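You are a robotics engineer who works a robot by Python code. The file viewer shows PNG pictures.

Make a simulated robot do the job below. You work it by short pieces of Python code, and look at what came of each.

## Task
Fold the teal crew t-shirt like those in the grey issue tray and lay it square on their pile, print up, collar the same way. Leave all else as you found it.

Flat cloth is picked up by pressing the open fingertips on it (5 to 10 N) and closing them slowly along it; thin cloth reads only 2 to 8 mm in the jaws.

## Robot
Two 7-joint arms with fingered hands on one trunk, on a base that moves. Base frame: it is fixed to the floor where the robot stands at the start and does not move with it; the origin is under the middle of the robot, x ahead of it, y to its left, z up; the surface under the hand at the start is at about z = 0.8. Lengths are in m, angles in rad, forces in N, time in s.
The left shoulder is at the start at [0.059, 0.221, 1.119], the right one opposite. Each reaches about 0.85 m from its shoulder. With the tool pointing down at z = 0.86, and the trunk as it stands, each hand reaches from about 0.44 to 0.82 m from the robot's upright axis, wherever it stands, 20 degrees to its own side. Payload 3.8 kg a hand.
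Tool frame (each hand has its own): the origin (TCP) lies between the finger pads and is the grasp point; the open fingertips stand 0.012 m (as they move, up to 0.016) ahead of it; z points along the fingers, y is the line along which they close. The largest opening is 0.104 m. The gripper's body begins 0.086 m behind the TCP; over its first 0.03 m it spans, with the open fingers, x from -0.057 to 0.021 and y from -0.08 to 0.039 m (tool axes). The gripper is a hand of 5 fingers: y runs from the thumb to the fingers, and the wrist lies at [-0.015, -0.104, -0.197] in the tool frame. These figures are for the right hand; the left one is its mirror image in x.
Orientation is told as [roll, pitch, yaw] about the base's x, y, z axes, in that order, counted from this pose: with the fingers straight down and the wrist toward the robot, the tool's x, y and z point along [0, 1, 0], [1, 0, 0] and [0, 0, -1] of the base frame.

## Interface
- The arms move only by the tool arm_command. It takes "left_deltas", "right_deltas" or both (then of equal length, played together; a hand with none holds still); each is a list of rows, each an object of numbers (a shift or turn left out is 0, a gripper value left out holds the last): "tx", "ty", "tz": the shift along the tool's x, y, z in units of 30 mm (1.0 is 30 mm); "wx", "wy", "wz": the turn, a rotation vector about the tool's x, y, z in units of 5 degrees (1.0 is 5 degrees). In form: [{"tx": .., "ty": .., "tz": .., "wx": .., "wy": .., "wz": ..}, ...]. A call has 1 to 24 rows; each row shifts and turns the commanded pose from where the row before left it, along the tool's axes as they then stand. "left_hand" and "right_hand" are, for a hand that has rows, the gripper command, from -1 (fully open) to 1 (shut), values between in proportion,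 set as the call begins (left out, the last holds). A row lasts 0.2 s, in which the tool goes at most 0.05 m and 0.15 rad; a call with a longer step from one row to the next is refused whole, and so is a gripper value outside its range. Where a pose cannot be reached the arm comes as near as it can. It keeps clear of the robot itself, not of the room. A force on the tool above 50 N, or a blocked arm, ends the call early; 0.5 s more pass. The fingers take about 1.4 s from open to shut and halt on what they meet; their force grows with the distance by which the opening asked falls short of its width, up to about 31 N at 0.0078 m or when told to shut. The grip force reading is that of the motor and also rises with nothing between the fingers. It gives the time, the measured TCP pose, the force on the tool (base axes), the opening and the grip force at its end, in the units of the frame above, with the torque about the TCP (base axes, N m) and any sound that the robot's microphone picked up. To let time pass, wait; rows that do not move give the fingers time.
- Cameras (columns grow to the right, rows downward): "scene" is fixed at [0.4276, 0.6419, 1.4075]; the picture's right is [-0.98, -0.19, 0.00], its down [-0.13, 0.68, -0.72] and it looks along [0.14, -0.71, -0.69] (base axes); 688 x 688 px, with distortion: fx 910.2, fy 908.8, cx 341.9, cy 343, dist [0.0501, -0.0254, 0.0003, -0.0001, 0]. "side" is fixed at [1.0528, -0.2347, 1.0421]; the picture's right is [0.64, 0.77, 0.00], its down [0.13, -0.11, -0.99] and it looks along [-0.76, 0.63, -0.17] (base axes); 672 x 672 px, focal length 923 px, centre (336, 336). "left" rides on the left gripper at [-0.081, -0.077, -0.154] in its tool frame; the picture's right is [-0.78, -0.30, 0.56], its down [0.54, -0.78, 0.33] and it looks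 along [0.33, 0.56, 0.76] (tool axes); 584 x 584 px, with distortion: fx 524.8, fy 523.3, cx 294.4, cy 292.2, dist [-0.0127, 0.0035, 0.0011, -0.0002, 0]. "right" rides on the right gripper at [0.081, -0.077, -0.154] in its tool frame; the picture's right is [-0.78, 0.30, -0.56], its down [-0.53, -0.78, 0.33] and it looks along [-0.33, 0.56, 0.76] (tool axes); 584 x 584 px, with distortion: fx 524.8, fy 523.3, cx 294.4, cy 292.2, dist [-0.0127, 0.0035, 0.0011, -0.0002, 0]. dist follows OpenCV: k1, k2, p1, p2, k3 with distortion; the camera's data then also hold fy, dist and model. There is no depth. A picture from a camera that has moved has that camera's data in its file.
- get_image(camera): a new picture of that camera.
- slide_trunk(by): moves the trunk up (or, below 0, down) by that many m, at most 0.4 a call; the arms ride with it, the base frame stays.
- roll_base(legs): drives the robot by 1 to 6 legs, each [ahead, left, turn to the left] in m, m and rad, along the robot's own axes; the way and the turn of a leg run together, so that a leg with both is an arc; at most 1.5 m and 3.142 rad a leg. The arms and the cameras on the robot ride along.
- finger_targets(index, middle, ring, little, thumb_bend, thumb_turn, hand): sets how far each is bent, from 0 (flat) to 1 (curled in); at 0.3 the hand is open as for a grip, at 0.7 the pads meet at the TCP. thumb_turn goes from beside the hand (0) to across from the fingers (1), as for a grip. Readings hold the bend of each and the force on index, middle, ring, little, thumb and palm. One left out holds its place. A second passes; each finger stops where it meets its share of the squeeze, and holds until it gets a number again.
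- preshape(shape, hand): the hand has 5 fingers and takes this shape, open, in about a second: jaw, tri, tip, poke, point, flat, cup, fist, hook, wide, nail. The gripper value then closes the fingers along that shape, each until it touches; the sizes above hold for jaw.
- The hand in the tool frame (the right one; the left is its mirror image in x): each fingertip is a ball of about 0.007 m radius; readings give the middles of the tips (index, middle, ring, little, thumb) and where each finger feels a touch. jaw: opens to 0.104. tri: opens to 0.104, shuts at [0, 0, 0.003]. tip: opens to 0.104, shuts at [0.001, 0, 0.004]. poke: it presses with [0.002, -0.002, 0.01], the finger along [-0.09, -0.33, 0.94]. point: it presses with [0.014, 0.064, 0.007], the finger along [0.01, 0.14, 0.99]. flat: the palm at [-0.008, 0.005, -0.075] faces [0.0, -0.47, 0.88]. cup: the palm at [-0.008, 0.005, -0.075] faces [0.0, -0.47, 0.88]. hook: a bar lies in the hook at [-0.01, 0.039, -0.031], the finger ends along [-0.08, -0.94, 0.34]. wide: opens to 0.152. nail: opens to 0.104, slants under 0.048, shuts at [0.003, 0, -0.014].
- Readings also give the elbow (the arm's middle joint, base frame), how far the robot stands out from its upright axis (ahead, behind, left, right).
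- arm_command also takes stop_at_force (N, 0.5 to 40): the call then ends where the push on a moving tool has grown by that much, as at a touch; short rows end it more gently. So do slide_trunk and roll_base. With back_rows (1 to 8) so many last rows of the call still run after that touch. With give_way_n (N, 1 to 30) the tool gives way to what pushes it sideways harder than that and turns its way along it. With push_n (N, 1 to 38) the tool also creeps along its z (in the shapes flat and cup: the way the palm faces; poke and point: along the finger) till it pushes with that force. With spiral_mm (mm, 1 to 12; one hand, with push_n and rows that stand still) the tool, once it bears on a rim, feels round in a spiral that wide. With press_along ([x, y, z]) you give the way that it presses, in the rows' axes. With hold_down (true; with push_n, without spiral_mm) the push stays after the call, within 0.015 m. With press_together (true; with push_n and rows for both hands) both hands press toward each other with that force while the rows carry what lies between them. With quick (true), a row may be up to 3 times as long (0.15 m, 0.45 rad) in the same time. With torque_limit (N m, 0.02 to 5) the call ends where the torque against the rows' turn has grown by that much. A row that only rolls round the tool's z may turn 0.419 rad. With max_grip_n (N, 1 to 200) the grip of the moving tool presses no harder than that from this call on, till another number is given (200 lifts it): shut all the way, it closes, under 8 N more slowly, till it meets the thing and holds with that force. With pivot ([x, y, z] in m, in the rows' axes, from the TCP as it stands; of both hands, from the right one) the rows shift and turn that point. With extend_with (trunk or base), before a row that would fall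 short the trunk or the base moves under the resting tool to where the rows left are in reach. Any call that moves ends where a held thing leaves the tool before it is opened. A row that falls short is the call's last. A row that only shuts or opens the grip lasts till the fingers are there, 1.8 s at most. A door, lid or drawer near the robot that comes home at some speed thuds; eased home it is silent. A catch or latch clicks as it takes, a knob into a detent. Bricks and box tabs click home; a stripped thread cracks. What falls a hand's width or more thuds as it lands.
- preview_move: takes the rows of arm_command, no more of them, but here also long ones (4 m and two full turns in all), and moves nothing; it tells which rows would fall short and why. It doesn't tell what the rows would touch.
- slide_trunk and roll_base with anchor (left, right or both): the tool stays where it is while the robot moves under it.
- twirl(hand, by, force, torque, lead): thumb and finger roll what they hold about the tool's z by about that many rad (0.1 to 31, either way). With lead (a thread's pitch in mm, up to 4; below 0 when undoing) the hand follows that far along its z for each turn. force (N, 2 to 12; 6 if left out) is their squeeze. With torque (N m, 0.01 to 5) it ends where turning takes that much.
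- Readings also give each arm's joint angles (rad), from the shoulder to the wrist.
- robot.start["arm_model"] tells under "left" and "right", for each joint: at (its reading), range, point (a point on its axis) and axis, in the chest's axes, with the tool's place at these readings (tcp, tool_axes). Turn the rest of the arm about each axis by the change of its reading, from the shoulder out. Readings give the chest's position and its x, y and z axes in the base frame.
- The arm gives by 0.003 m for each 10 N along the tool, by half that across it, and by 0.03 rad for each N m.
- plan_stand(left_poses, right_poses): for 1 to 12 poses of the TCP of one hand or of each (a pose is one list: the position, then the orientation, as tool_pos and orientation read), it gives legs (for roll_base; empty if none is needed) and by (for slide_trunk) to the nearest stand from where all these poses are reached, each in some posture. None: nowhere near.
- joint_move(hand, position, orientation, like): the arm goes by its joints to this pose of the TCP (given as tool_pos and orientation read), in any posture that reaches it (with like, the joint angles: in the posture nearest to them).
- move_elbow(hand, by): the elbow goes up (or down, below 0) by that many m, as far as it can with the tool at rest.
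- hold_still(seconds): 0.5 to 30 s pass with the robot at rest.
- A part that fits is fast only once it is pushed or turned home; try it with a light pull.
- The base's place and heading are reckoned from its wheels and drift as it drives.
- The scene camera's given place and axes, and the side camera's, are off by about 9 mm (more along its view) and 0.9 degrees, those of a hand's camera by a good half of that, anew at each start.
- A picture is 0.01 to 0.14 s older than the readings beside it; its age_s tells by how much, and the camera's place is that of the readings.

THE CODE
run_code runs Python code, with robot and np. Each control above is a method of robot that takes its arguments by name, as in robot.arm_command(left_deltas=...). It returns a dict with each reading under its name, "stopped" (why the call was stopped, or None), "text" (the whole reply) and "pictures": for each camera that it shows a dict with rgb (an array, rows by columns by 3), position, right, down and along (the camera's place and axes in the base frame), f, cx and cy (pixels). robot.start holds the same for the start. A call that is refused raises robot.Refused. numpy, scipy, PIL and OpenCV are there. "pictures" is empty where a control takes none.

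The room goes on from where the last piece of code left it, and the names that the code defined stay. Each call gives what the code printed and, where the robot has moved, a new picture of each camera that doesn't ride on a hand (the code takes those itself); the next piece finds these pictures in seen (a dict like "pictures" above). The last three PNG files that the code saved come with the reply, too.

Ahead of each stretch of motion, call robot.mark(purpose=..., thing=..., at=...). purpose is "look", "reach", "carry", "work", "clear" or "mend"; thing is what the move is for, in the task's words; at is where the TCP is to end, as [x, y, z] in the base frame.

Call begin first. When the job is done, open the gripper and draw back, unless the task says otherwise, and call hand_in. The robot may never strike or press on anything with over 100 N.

Request:
begin()

```text
The code runs in /workdir/runs/start0.
clock: 0.0
left_tool_pos: [0.3714, 0.3508, 0.9726]
left_orientation: [-0.007, -0.002, -0.002]
left_force: [0.0, 0.0, 0.0]
left_moment: [0.0, 0.0, 0.0]
left_finger_gap: 0.1038
left_finger_force: 0.1
left_shape: jaw
left_bend: [0.3, 0.3, 0.3, 0.3, 0.3, 0.97]
left_finger forces: [0.0, 0.0, 0.1, 0.0, 0.1, 0.1]
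left_fingertips: [[-0.0059, 0.058, 0.0022], [0.0105, 0.0586, 0.0045], [0.0275, 0.0597, 0.001], [0.0432, 0.0568, -0.0195], [-0.0004, -0.059, 0.0024]]
left_joint angles: [0.094, 0.747, 0.646, 2.484, 1.011, -1.869, 0.29]
left_elbow: [0.0669, 0.4333, 0.916]
right_tool_pos: [0.5926, -0.0334, 0.9532]
right_orientation: [-0.006, 0.007, -0.004]
right_force: [0.0, 0.0, 0.0]
right_moment: [0.0, 0.0, 0.0]
right_finger_gap: 0.1035
right_finger_force: 0.1
right_shape: jaw
right_bend: [0.3, 0.3, 0.3, 0.3, 0.3, 0.97]
right_finger forces: [0.0, 0.0, 0.0, 0.0, 0.1, 0.0]
right_fingertips: [[0.0072, 0.0575, 0.0028], [-0.0107, 0.0589, 0.0045], [-0.0273, 0.0584, 0.0001], [-0.0434, 0.0573, -0.0191], [0.0002, -0.059, 0.0026]]
right_joint angles: [1.37, 0.382, -1.025, 1.649, 0.663, -1.644, 0.963]
right_elbow: [0.3261, -0.3069, 1.0321]
trunk travel left (down, up): [-0.2, 0.256]
robot x, y, heading: [-0.0033, 0.0006, 0.001]
stands out: [0.67, 0.32, 0.51, 0.38]
chest position: [0.02, 0.0001, 1.126]
chest axes: [[0.9851, 0.0, -0.1721], [0.0, 1.0, -0.0001], [0.1721, 0.0001, 0.9851]]
at 0 s; pictures: scene, side
```

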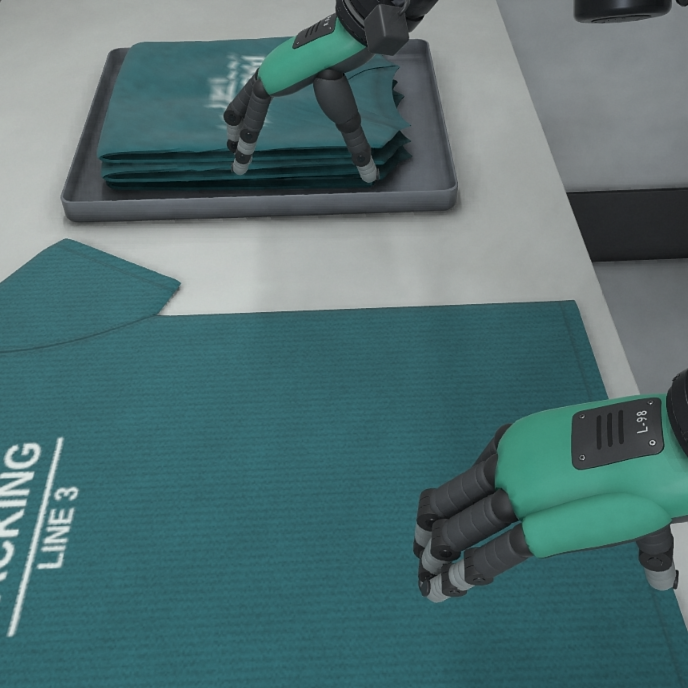

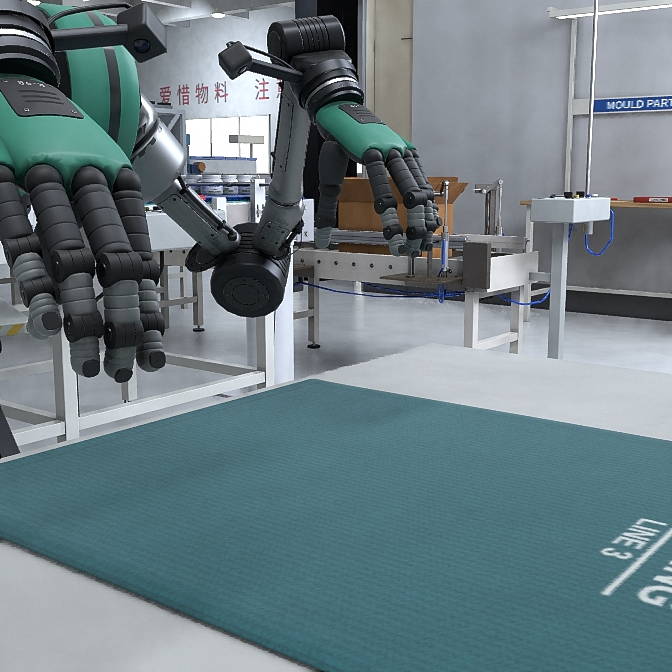

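```python
from PIL import Image
import cv2
print(robot.start.keys())
P={}
for c in ['left','right','scene','side']:
    r=robot.get_image(camera=c)
    p=r['pictures'][c]; P[c]=p
    print(c,{k:v for k,v in p.items() if k!='rgb'})
Image.fromarray(P['left']['rgb']).resize((1168,1168),Image.LANCZOS).save('l.png')
Image.fromarray(P['right']['rgb']).resize((1168,1168),Image.LANCZOS).save('r.png')
Image.fromarray(P['scene']['rgb']).resize((1376,1376),Image.LANCZOS).save('s.png')
print(robot.start['arm_model'])
```

```text
dict_keys(['stopped', 'text', 'clock', 'left_tool_pos', 'left_orientation', 'left_force', 'left_moment', 'left_finger_gap', 'left_finger_force', 'left_shape', 'left_bend', 'left_finger forces', 'left_fingertips', 'left_joint angles', 'left_elbow', 'right_tool_pos', 'right_orientation', 'right_force', 'right_moment', 'right_finger_gap', 'right_finger_force', 'right_shape', 'right_bend', 'right_finger forces', 'right_fingertips', 'right_joint angles', 'right_elbow', 'trunk travel left (down, up)', 'robot x, y, heading', 'stands out', 'chest position', 'chest axes', 'pictures', 'arm_model'])
left {'position': array([0.2934, 0.2709, 1.1262]), 'right': array([-0.2975, -0.7786, -0.5525]), 'down': array([-0.7741,  0.5355, -0.3378]), 'along': array([ 0.5589,  0.3272, -0.762 ]), 'f': 524.8, 'cx': 294.4, 'cy': 292.2, 'fy': 523.3, 'dist': array([-0.0127,  0.0035,  0.0011, -0.0002,  0.    ]), 'model': 'radial', 'age_s': 0.028}
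right {'position': array([0.517 , 0.0488, 1.1064]), 'right': array([ 0.2955, -0.7753,  0.5582]), 'down': array([-0.782 , -0.5319, -0.3248]), 'along': array([ 0.5487, -0.3406, -0.7634]), 'f': 524.8, 'cx': 294.4, 'cy': 292.2, 'fy': 523.3, 'dist': array([-0.0127,  0.0035,  0.0011, -0.0002,  0.    ]), 'model': 'radial', 'age_s': 0.032}
scene {'position': array([0.4276, 0.6419, 1.4075]), 'right': array([-0.9813, -0.1927,  0.    ]), 'down': array([-0.133 ,  0.6771, -0.7238]), 'along': array([ 0.1395, -0.7103, -0.69  ]), 'f': 910.2, 'cx': 341.9, 'cy': 343.0, 'fy': 908.8, 'dist': array([ 0.0501, -0.0254,  0.0003, -0.0001,  0.    ]), 'model': 'radial', 'age_s': 0.066}
side {'position': array([ 1.0528, -0.2347,  1.0421]), 'right': array([0.6377, 0.7703, 0.    ]), 'down': array([ 0.1311, -0.1085, -0.9854]), 'along': array([-0.7591,  0.6284, -0.1702]), 'f': 923.2, 'cx': 336.0, 'cy': 336.0, 'age_s': 0.114}
{'left': {'at': [0.09355, 0.74735, 0.64595, 2.4843, 1.01072, -1.86995, 0.2892], 'range': [[-1.15192, 2.96706], [-0.40143, 2.56563], [-2.56563, 2.56563], [0.03491, 2.51327], [-2.86234, 2.86234], [-2.00713, 2.00713], [-3.00197, 3.00197]], 'point': [[0.0397, 0.152, 0.0002], [0.0397, 0.221, 0.0002], [0.0457, 0.2806, -0.0637], [0.0821, 0.4326, -0.1987], [0.1439, 0.427, -0.1091], [0.2349, 0.3672, 0.0856], [0.2751, 0.3668, 0.0481]], 'axis': [[0.0, -1.0, -0.0001], [0.9956, 0.0, 0.0937], [-0.0687, -0.6797, 0.7302], [0.6502, -0.5857, -0.4839], [-0.4078, 0.2684, -0.8727], [-0.1977, -0.9591, -0.2026], [-0.7317, 0.0068, 0.6816]], 'slides': [False, False, False, False, False, False, False], 'tcp': [0.372, 0.3506, -0.0904], 'tool_axes': [[0.0035, 1.0, -0.0063], [0.9847, -0.0023, 0.1741], [0.1741, -0.0068, -0.9847]]}, 'right': {'at': [1.37061, 0.38223, -1.02416, 1.64969, 0.66392, -1.64375, 0.96412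], 'range': [[-1.15192, 2.96706], [-0.40143, 2.56563], [-2.56563, 2.56563], [0.03491, 2.51327], [-2.86234, 2.86234], [-2.00713, 2.00713], [-3.00197, 3.00197]], 'point': [[0.0397, -0.1522, 0.0002], [0.0397, -0.2212, 0.0002], [0.1194, -0.2539, -0.0159], [0.3175, -0.3067, -0.0404], [0.3813, -0.2298, 0.0034], [0.4577, -0.0471, 0.1059], [0.4976, -0.0474, 0.068]], 'axis': [[0.0, -1.0, -0.0001], [-0.1986, 0.0001, -0.9801], [0.9093, -0.373, -0.1843], [-0.0204, -0.4824, 0.8757], [0.3426, 0.8195, 0.4594], [0.5627, -0.5706, 0.5982], [0.7253, -0.0063, -0.6884]], 'slides': [False, False, False, False, False, False, False], 'tcp': [0.5933, -0.0334, -0.0715], 'tool_axes': [[0.005, 1.0, -0.0039], [0.9863, -0.0043, 0.165], [0.165, -0.0047, -0.9863]]}}
at 0 s; pictures: l.png, r.png, s.png
```

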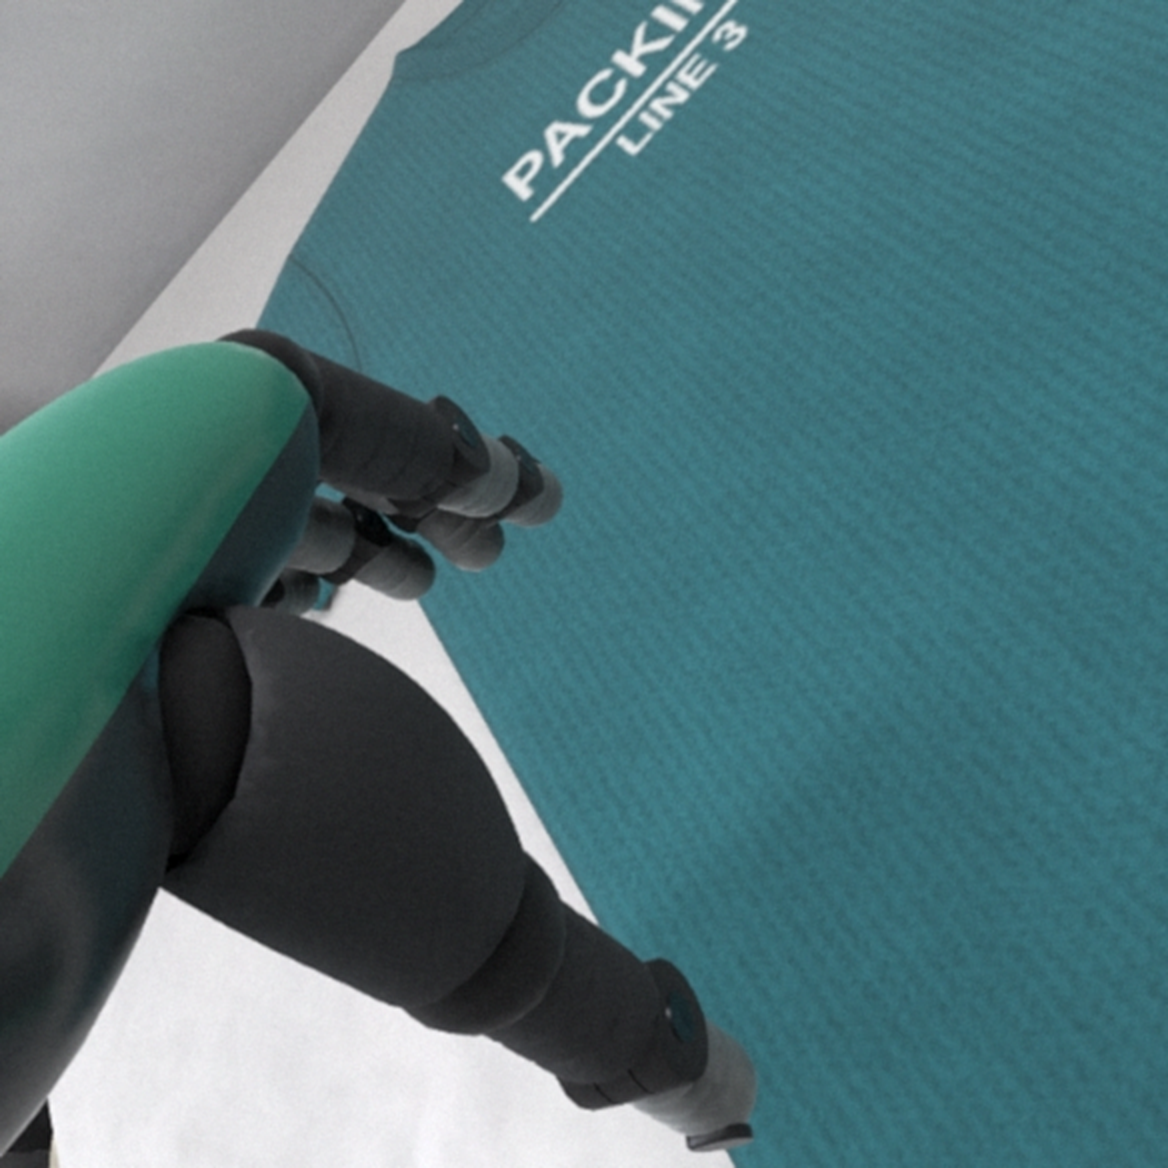

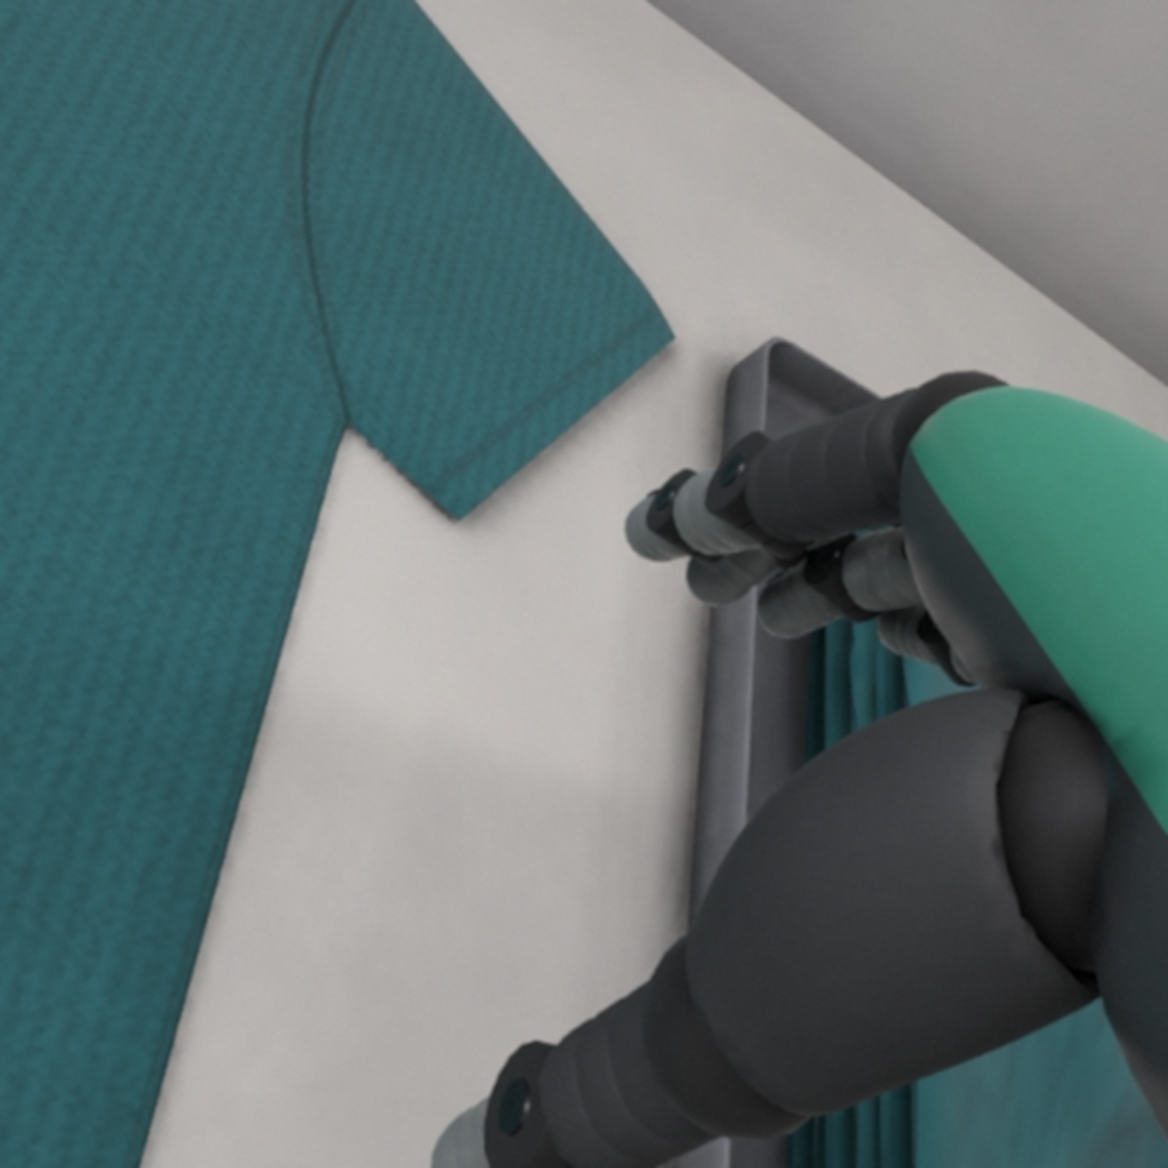

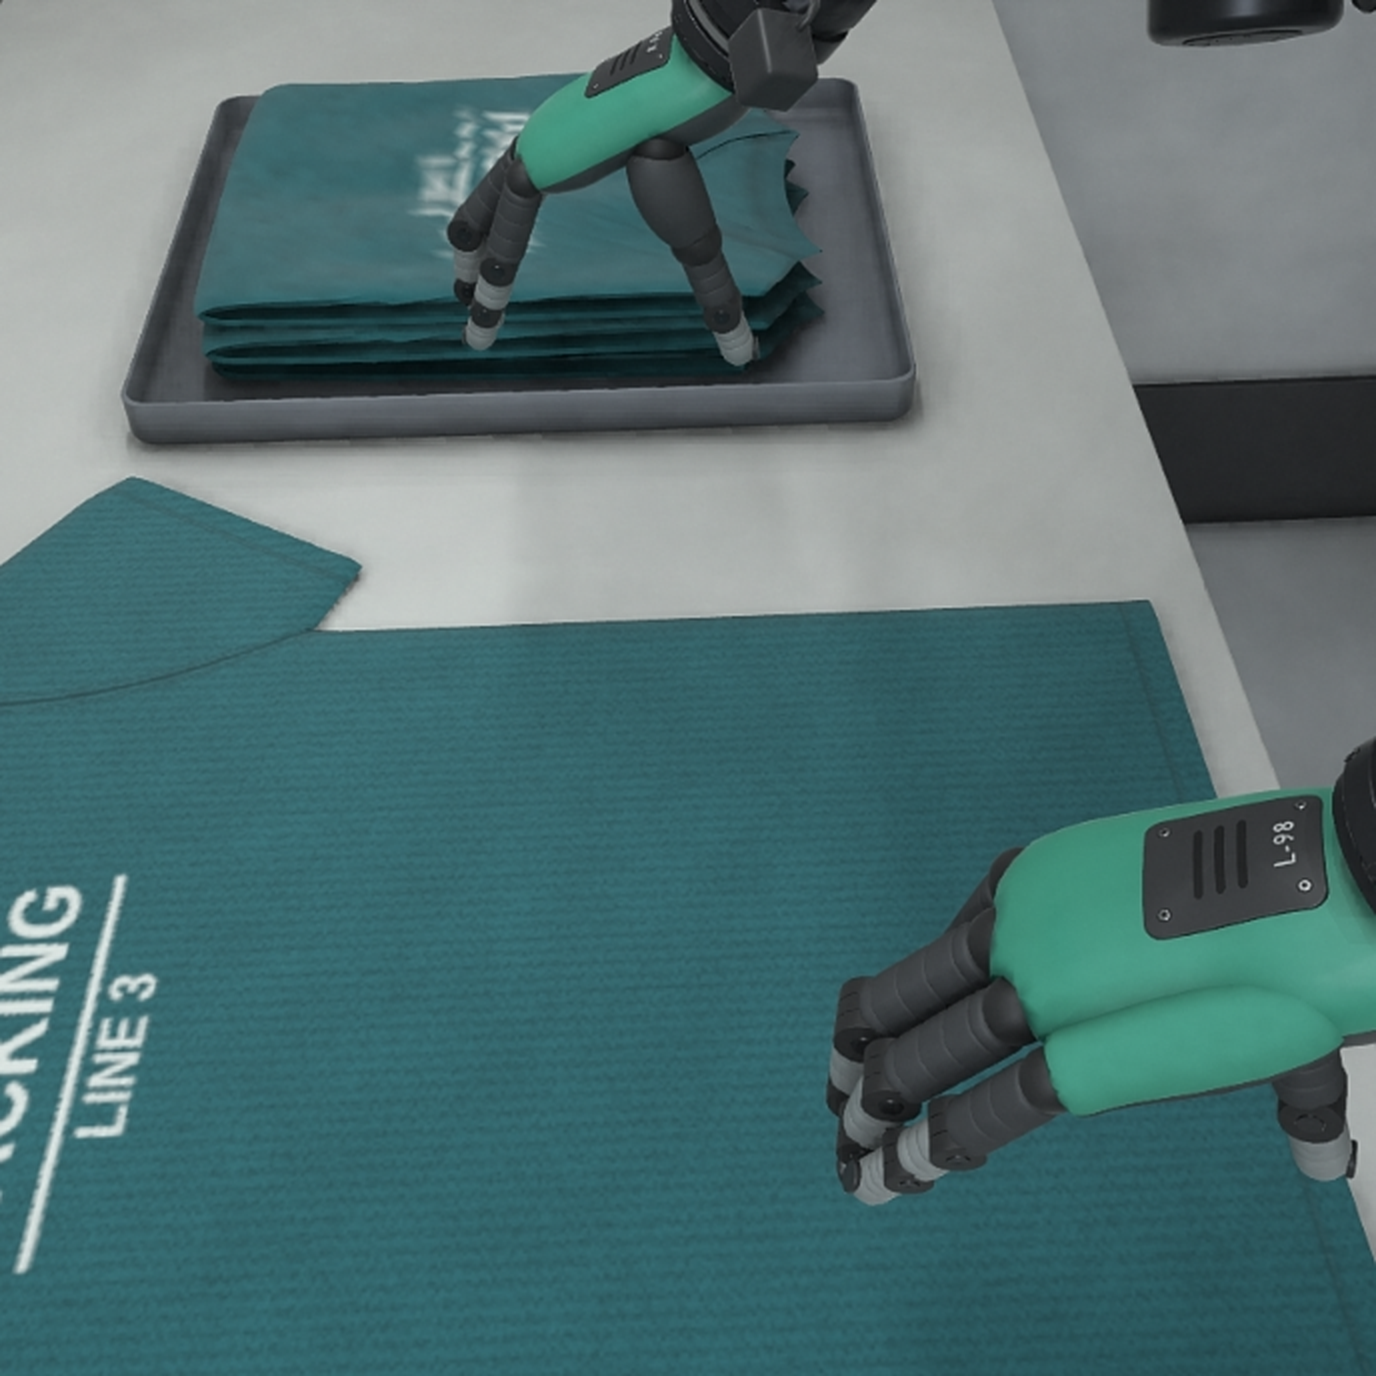

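```python
def proj(p,X):
    X=np.asarray(X,float)
    d=X-p['position']
    x=d@p['right'];y=d@p['down'];z=d@p['along']
    zz=np.where(z>1e-3,z,np.nan)
    a=x/zz;b=y/zz
    if 'dist' in p:
        k1,k2,p1,p2,k3=p['dist']
        r2=a*a+b*b
        r2=np.where(r2<1.2,r2,np.nan)
        s=1+k1*r2+k2*r2**2+k3*r2**3
        a,b=a*s+2*p1*a*b+p2*(r2+2*a*a), b*s+p1*(r2+2*b*b)+2*p2*a*b
    return np.stack([p['f']*a+p['cx'],p.get('fy',p['f'])*b+p['cy']],-1)
def ray(p,uv):
    K=np.array([[p['f'],0,p['cx']],[0,p.get('fy',p['f']),p['cy']],[0,0,1]])
    n=cv2.undistortPoints(np.array([[uv]],float),K,np.array(p.get('dist',np.zeros(5)),float))[0,0]
    d=n[0]*p['right']+n[1]*p['down']+p['along']
    return d/np.linalg.norm(d)
def hit(p,uv,z=0.8):
    d=ray(p,uv); t=(z-p['position'][2])/d[2]
    return p['position']+t*d
def tri(obs):
    A=np.zeros((3,3));b=np.zeros(3)
    for p,uv in obs:
        d=ray(p,uv);M=np.eye(3)-np.outer(d,d);A+=M;b+=M@p['position']
    X=np.linalg.solve(A,b)
    return X,[np.round(proj(p,X)-np.array(uv),1) for p,uv in obs]
def ortho(p,z=0.8,xr=(0.15,1.25),yr=(-0.65,0.85),res=0.001,grid=True):
    xs=np.arange(xr[1],xr[0],-res);ys=np.arange(yr[1],yr[0],-res)
    X,Y=np.meshgrid(xs,ys,indexing='ij')
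    uv=proj(p,np.stack([X,Y,np.full_like(X,z)],-1))
    uv=np.nan_to_num(uv,nan=-10).astype(np.float32)
    im=cv2.remap(p['rgb'],uv[...,0],uv[...,1],cv2.INTER_CUBIC)
    if grid: im=addgrid(im,xr,yr,res)
    return im
def addgrid(im,xr,yr,res,step=0.1):
    im=im.copy();o=im.copy()
    for x in np.arange(np.ceil(xr[0]/step)*step,xr[1],step):
        r=int(round((xr[1]-x)/res));cv2.line(o,(0,r),(im.shape[1],r),(255,255,0),1)
    for y in np.arange(np.ceil(yr[0]/step)*step,yr[1],step):
        c=int(round((yr[1]-y)/res));cv2.line(o,(c,0),(c,im.shape[0]),(255,255,0),1)
    im=cv2.addWeighted(im,0.7,o,0.3,0)
    for x in np.arange(np.ceil(xr[0]/step)*step,xr[1],step):
        r=int(round((xr[1]-x)/res));cv2.putText(im,'%.2f'%x,(2,r-2),0,0.45,(255,60,60),1)
    for y in np.arange(np.ceil(yr[0]/step)*step,yr[1],step):
        c=int(round((yr[1]-y)/res));cv2.putText(im,'%.2f'%y,(c+2,14),0,0.45,(255,60,60),1)
    return im
def save(a,n): Image.fromarray(a).save(n)
save(ortho(P['scene']),'o1.png')
a=ortho(P['left'],grid=False);b=ortho(P['right'],grid=False)
m=a.copy(); m[:,650:]=np.where(b[:,650:].sum(-1,keepdims=True)>0,b[:,650:],a[:,650:])
save(addgrid(m,(0.15,1.25),(-0.65,0.85),0.001),'o2.png')
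save(ortho(P['side']),'o3.png')
```

```text
at 0 s; pictures: o1.png, o2.png, o3.png
```

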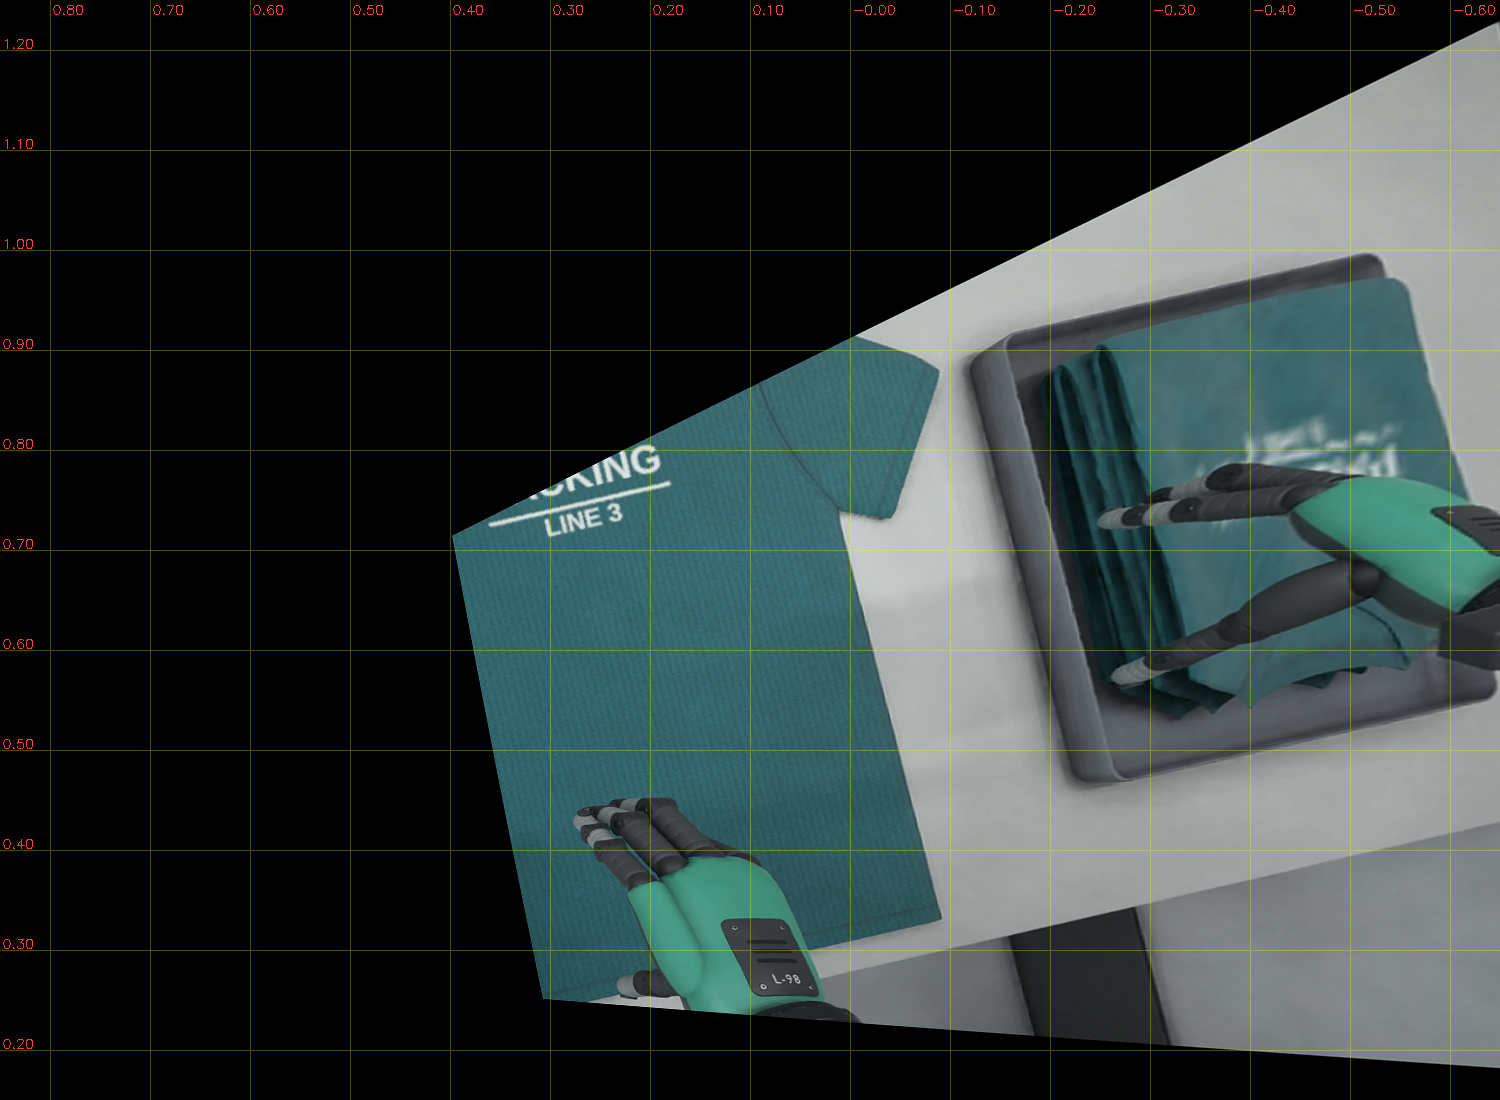

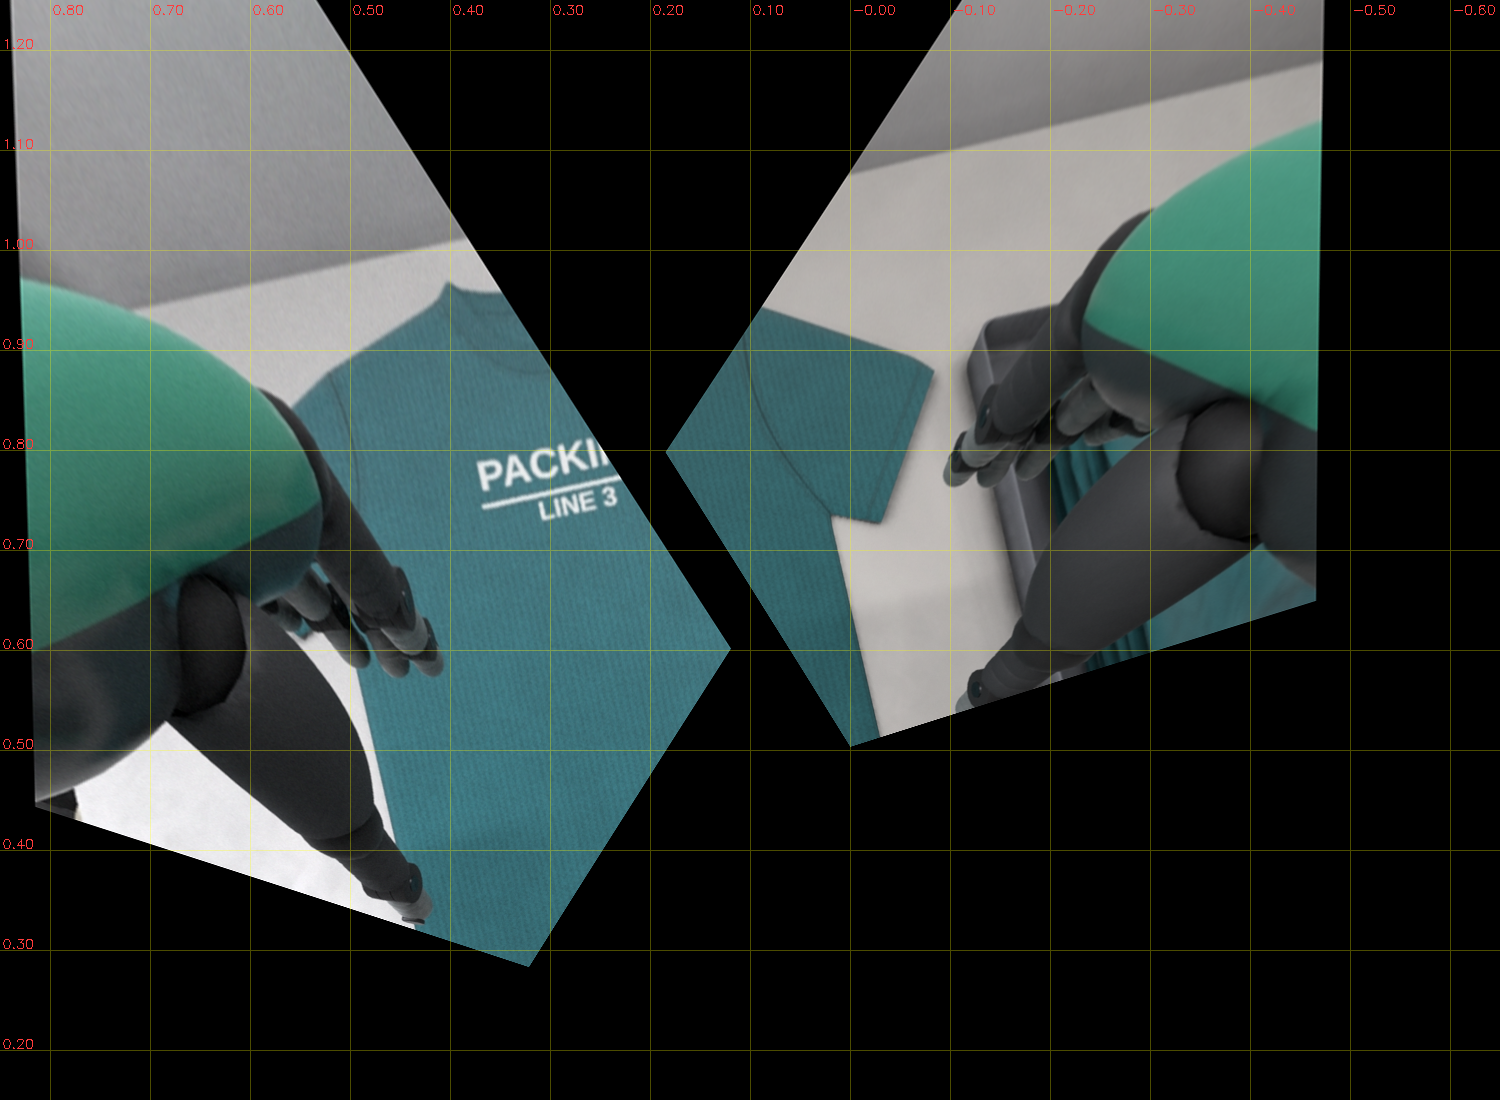

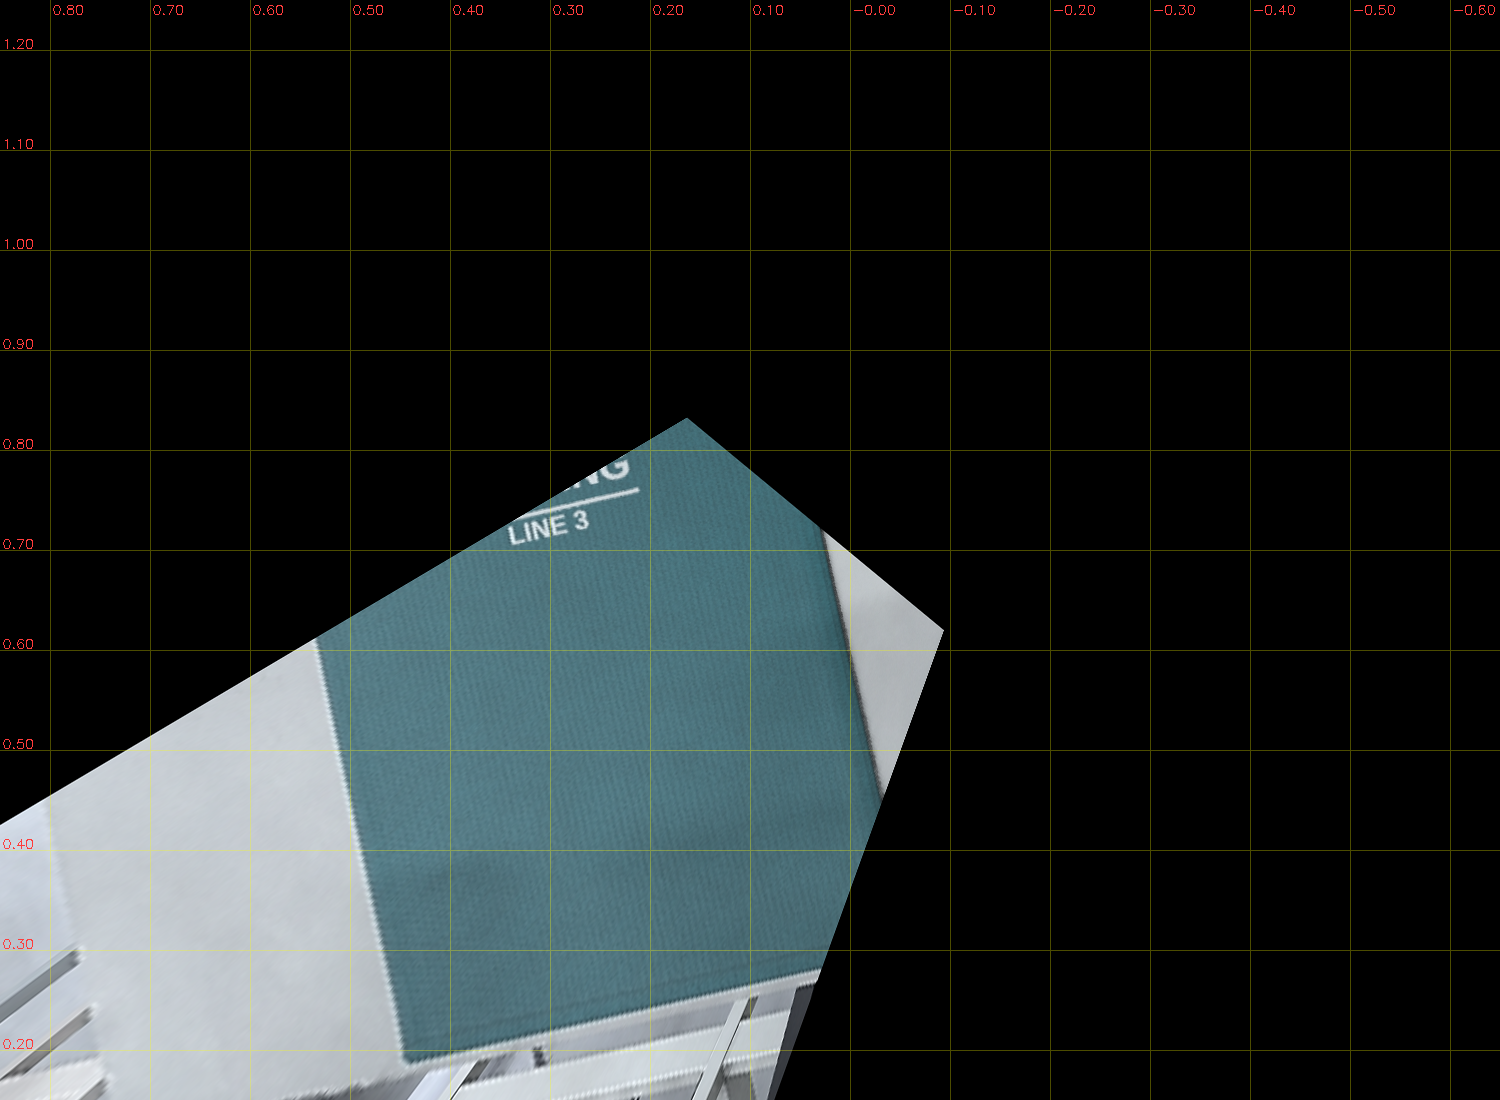

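```python
acc=[robot.get_image(camera='scene')['pictures']['scene']['rgb'].astype(float) for i in range(6)]
sc=np.mean(acc,0)
def zoom(im,x0,y0,x1,y1,s,g=1.0):
    c=np.clip(im[y0:y1,x0:x1].astype(float)/255,0,1)**g
    return cv2.resize((c*255).astype(np.uint8),None,fx=s,fy=s,interpolation=cv2.INTER_CUBIC)
save(zoom(sc,80,110,260,210,8,0.6),'z1.png')
save(zoom(sc,290,30,450,210,7,0.6),'z2.png')
save(zoom(P['right']['rgb'],360,280,584,584,4,0.6),'z3.png')
```

```text
at 0 s; pictures: z1.png, z2.png, z3.png
```

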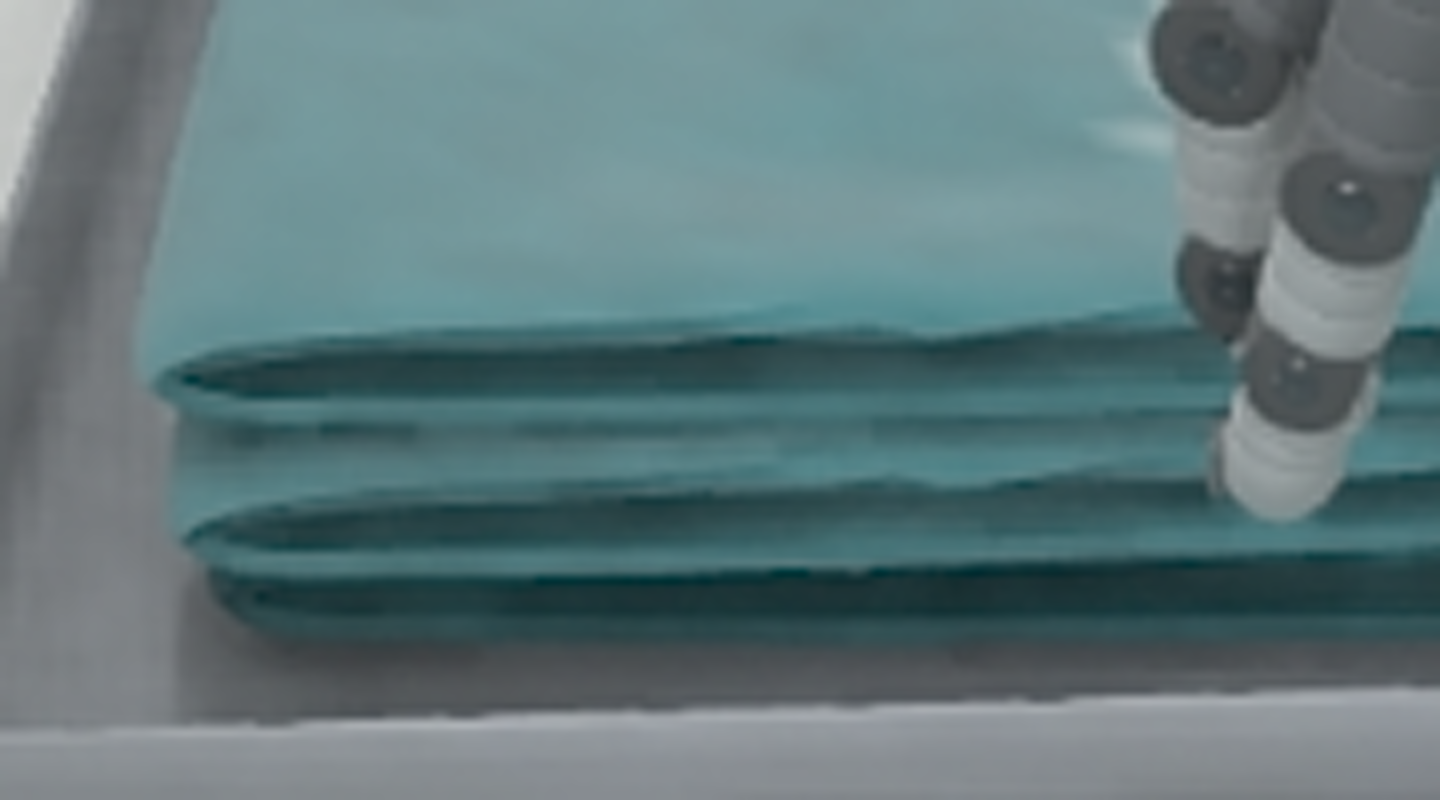

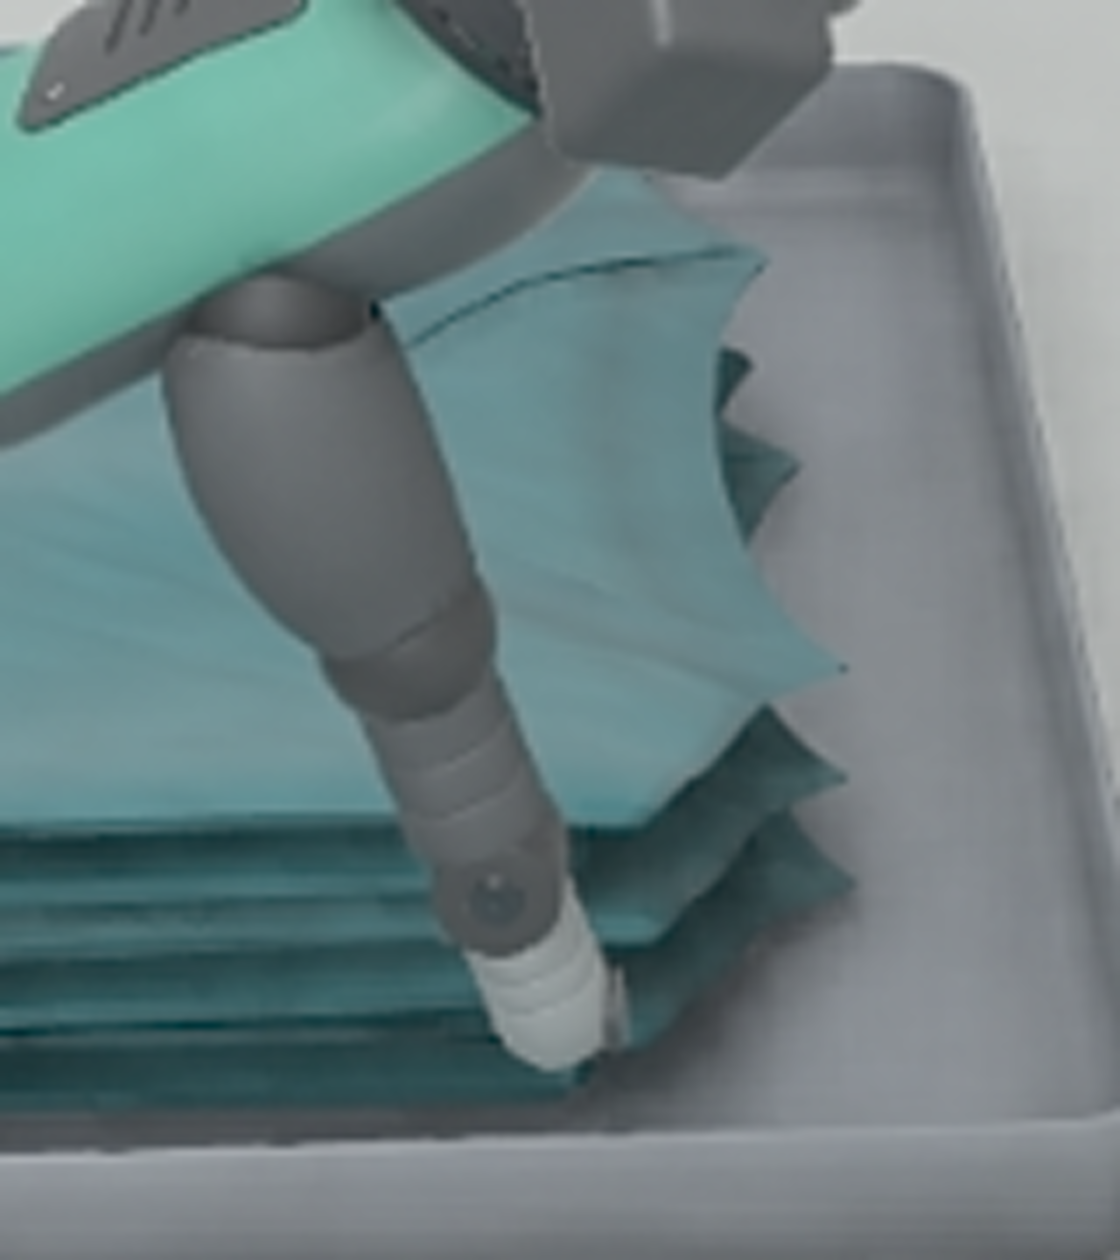

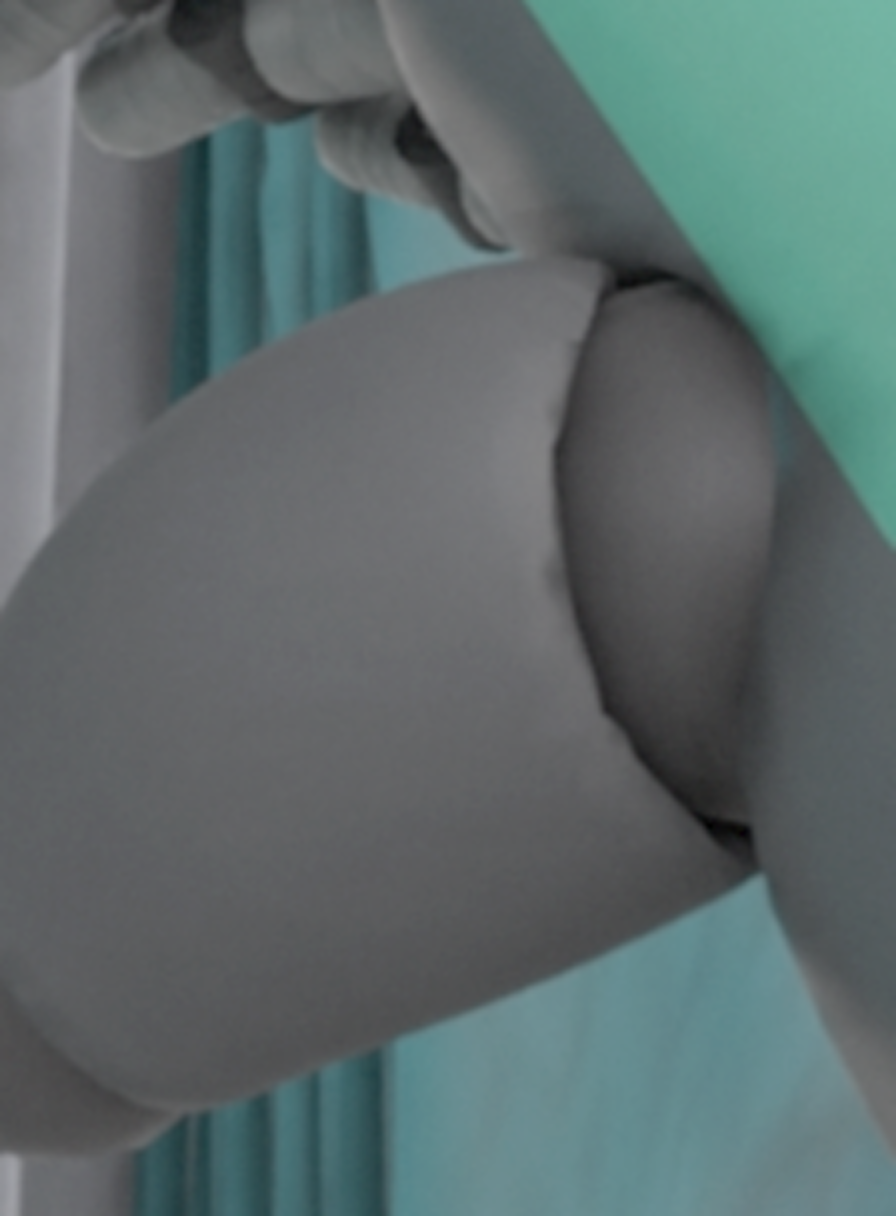

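```python
from scipy.spatial.transform import Rotation as Rot
R0=np.array([[0,1,0],[1,0,0],[0,0,-1]],float).T
def Rof(o): return Rot.from_euler('xyz',o).as_matrix()@R0
def oof(R): return Rot.from_matrix(R@R0.T).as_euler('xyz')
for x in [0.75,0.8,0.85,0.9,0.95,1.0,1.05]:
    r=robot.plan_stand(right_poses=[[x,-0.22,0.81,0,0,0]])
    print(x,r['text'] if isinstance(r,dict) else r)
print(r.keys())
def rowsto(p0,R0_,p1,R1,n=1):
    rows=[];p=np.array(p0,float);R=R0_.copy()
    rv=Rot.from_matrix(R0_.T@R1).as_rotvec()
    for i in range(1,n+1):
        pn=np.array(p0)+(np.array(p1)-p0)*i/n;Rn=R0_@Rot.from_rotvec(rv*i/n).as_matrix()
        t=R.T@(pn-p)/0.03;w=Rot.from_matrix(R.T@Rn).as_rotvec()/np.radians(5)
        rows.append(dict(zip(['tx','ty','tz','wx','wy','wz'],map(float,[*t,*w]))));p,R=pn,Rn
    return rows
S=robot.start
for x in [0.75,0.8,0.85,0.9,0.95,1.0]:
    r=robot.preview_move(right_deltas=rowsto(np.array(S['right_tool_pos']),Rof(S['right_orientation']),[x,-0.22,0.81],Rof([0,0,0]),4))
    print(x,r['text'])
```

```text
0.75 legs: [[0.075, 0.0, 0.0]]
by: -0.1
0.8 legs: [[0.15, 0.0, 0.0]]
by: -0.1
0.85 legs: [[0.15, 0.0, 0.0]]
by: -0.1
0.9 legs: [[0.15, 0.0, 0.0], [0.0, 0.0, 0.262]]
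by: -0.1
0.95 legs: [[0.225, -0.075, 0.0], [0.0, 0.0, 0.262]]
by: -0.1
1.0 legs: [[0.225, -0.15, 0.0], [0.0, 0.0, 0.524]]
by: -0.1
1.05 legs: [[0.225, -0.15, 0.0], [0.0, 0.0, 0.524]]
by: -0.1
dict_keys(['stopped', 'text', 'legs', 'by', 'pictures'])
0.75 every row is in reach
right fingertips at the last pose, as now bent (base frame): [[0.808, -0.214, 0.807], [0.809, -0.231, 0.806], [0.809, -0.248, 0.81], [0.807, -0.263, 0.829], [0.691, -0.22, 0.808]]
0.8 right hand would fall short: row 4 (row 4: the arm is stretched; short by 0.031 m and 0.0 rad; the last pose is in reach with the trunk moved by -0.15 m; with extend_with the robot looks for a place from which the rows are in reach)
right fingertips at the last pose, as now bent (base frame): [[0.858, -0.214, 0.807], [0.859, -0.231, 0.806], [0.859, -0.248, 0.81], [0.857, -0.263, 0.829], [0.741, -0.22, 0.808]]
0.85 right hand would fall short: row 3, 4 (row 3: the arm is stretched; short by 0.006 m and 0.0 rad; the last pose is in reach with the trunk moved by -0.15 m; with extend_with the robot looks for a place from which the rows are in reach)
right fingertips at the last pose, as now bent (base frame): [[0.908, -0.214, 0.807], [0.909, -0.231, 0.806], [0.909, -0.248, 0.81], [0.907, -0.263, 0.829], [0.791, -0.22, 0.808]]
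0.9 right hand would fall short: row 3, 4 (row 3: the arm is stretched; short by 0.053 m and 0.0 rad; no clear posture reaches the last pose from here; it does with the base 0.1 m ahead and 0.0 to the left and the trunk moved by -0.15; with extend_with the robot looks for a place from which the rows are in reach)
right fingertips at the last pose, as now bent (base frame): [[0.958, -0.214, 0.807], [0.959, -0.231, 0.806], [0.959, -0.248, 0.81], [0.957, -0.263, 0.829], [0.841, -0.22, 0.808]]
0.95 right hand would fall short: row 3, 4 (row 3: the arm is stretched; short by 0.096 m and 0.0 rad; no clear posture reaches the last pose from here; it does with the base 0.2 m ahead and 0.0 to the left and the trunk moved by -0.15; with extend_with the robot looks for a place from which the rows are in reach)
right fingertips at the last pose, as now bent (base frame): [[1.008, -0.214, 0.807], [1.009, -0.231, 0.806], [1.009, -0.248, 0.81], [1.007, -0.263, 0.829], [0.891, -0.22, 0.808]]
1.0 right hand would fall short: row 2, 3, 4 (row 2: the arm is stretched; short by 0.02 m and 0.0 rad; no clear posture reaches the last pose from here; it does with the base 0.2 m ahead and 0.0 to the left and the trunk moved by -0.15; with extend_with the robot looks for a place from which the rows are in reach)
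right fingertips at the last pose, as now bent (base frame): [[1.058, -0.214, 0.807], [1.059, -0.231, 0.806], [1.059, -0.248, 0.81], [1.057, -0.263, 0.829], [0.941, -0.22, 0.808]]
at 0 s; pictures: scene, side
```

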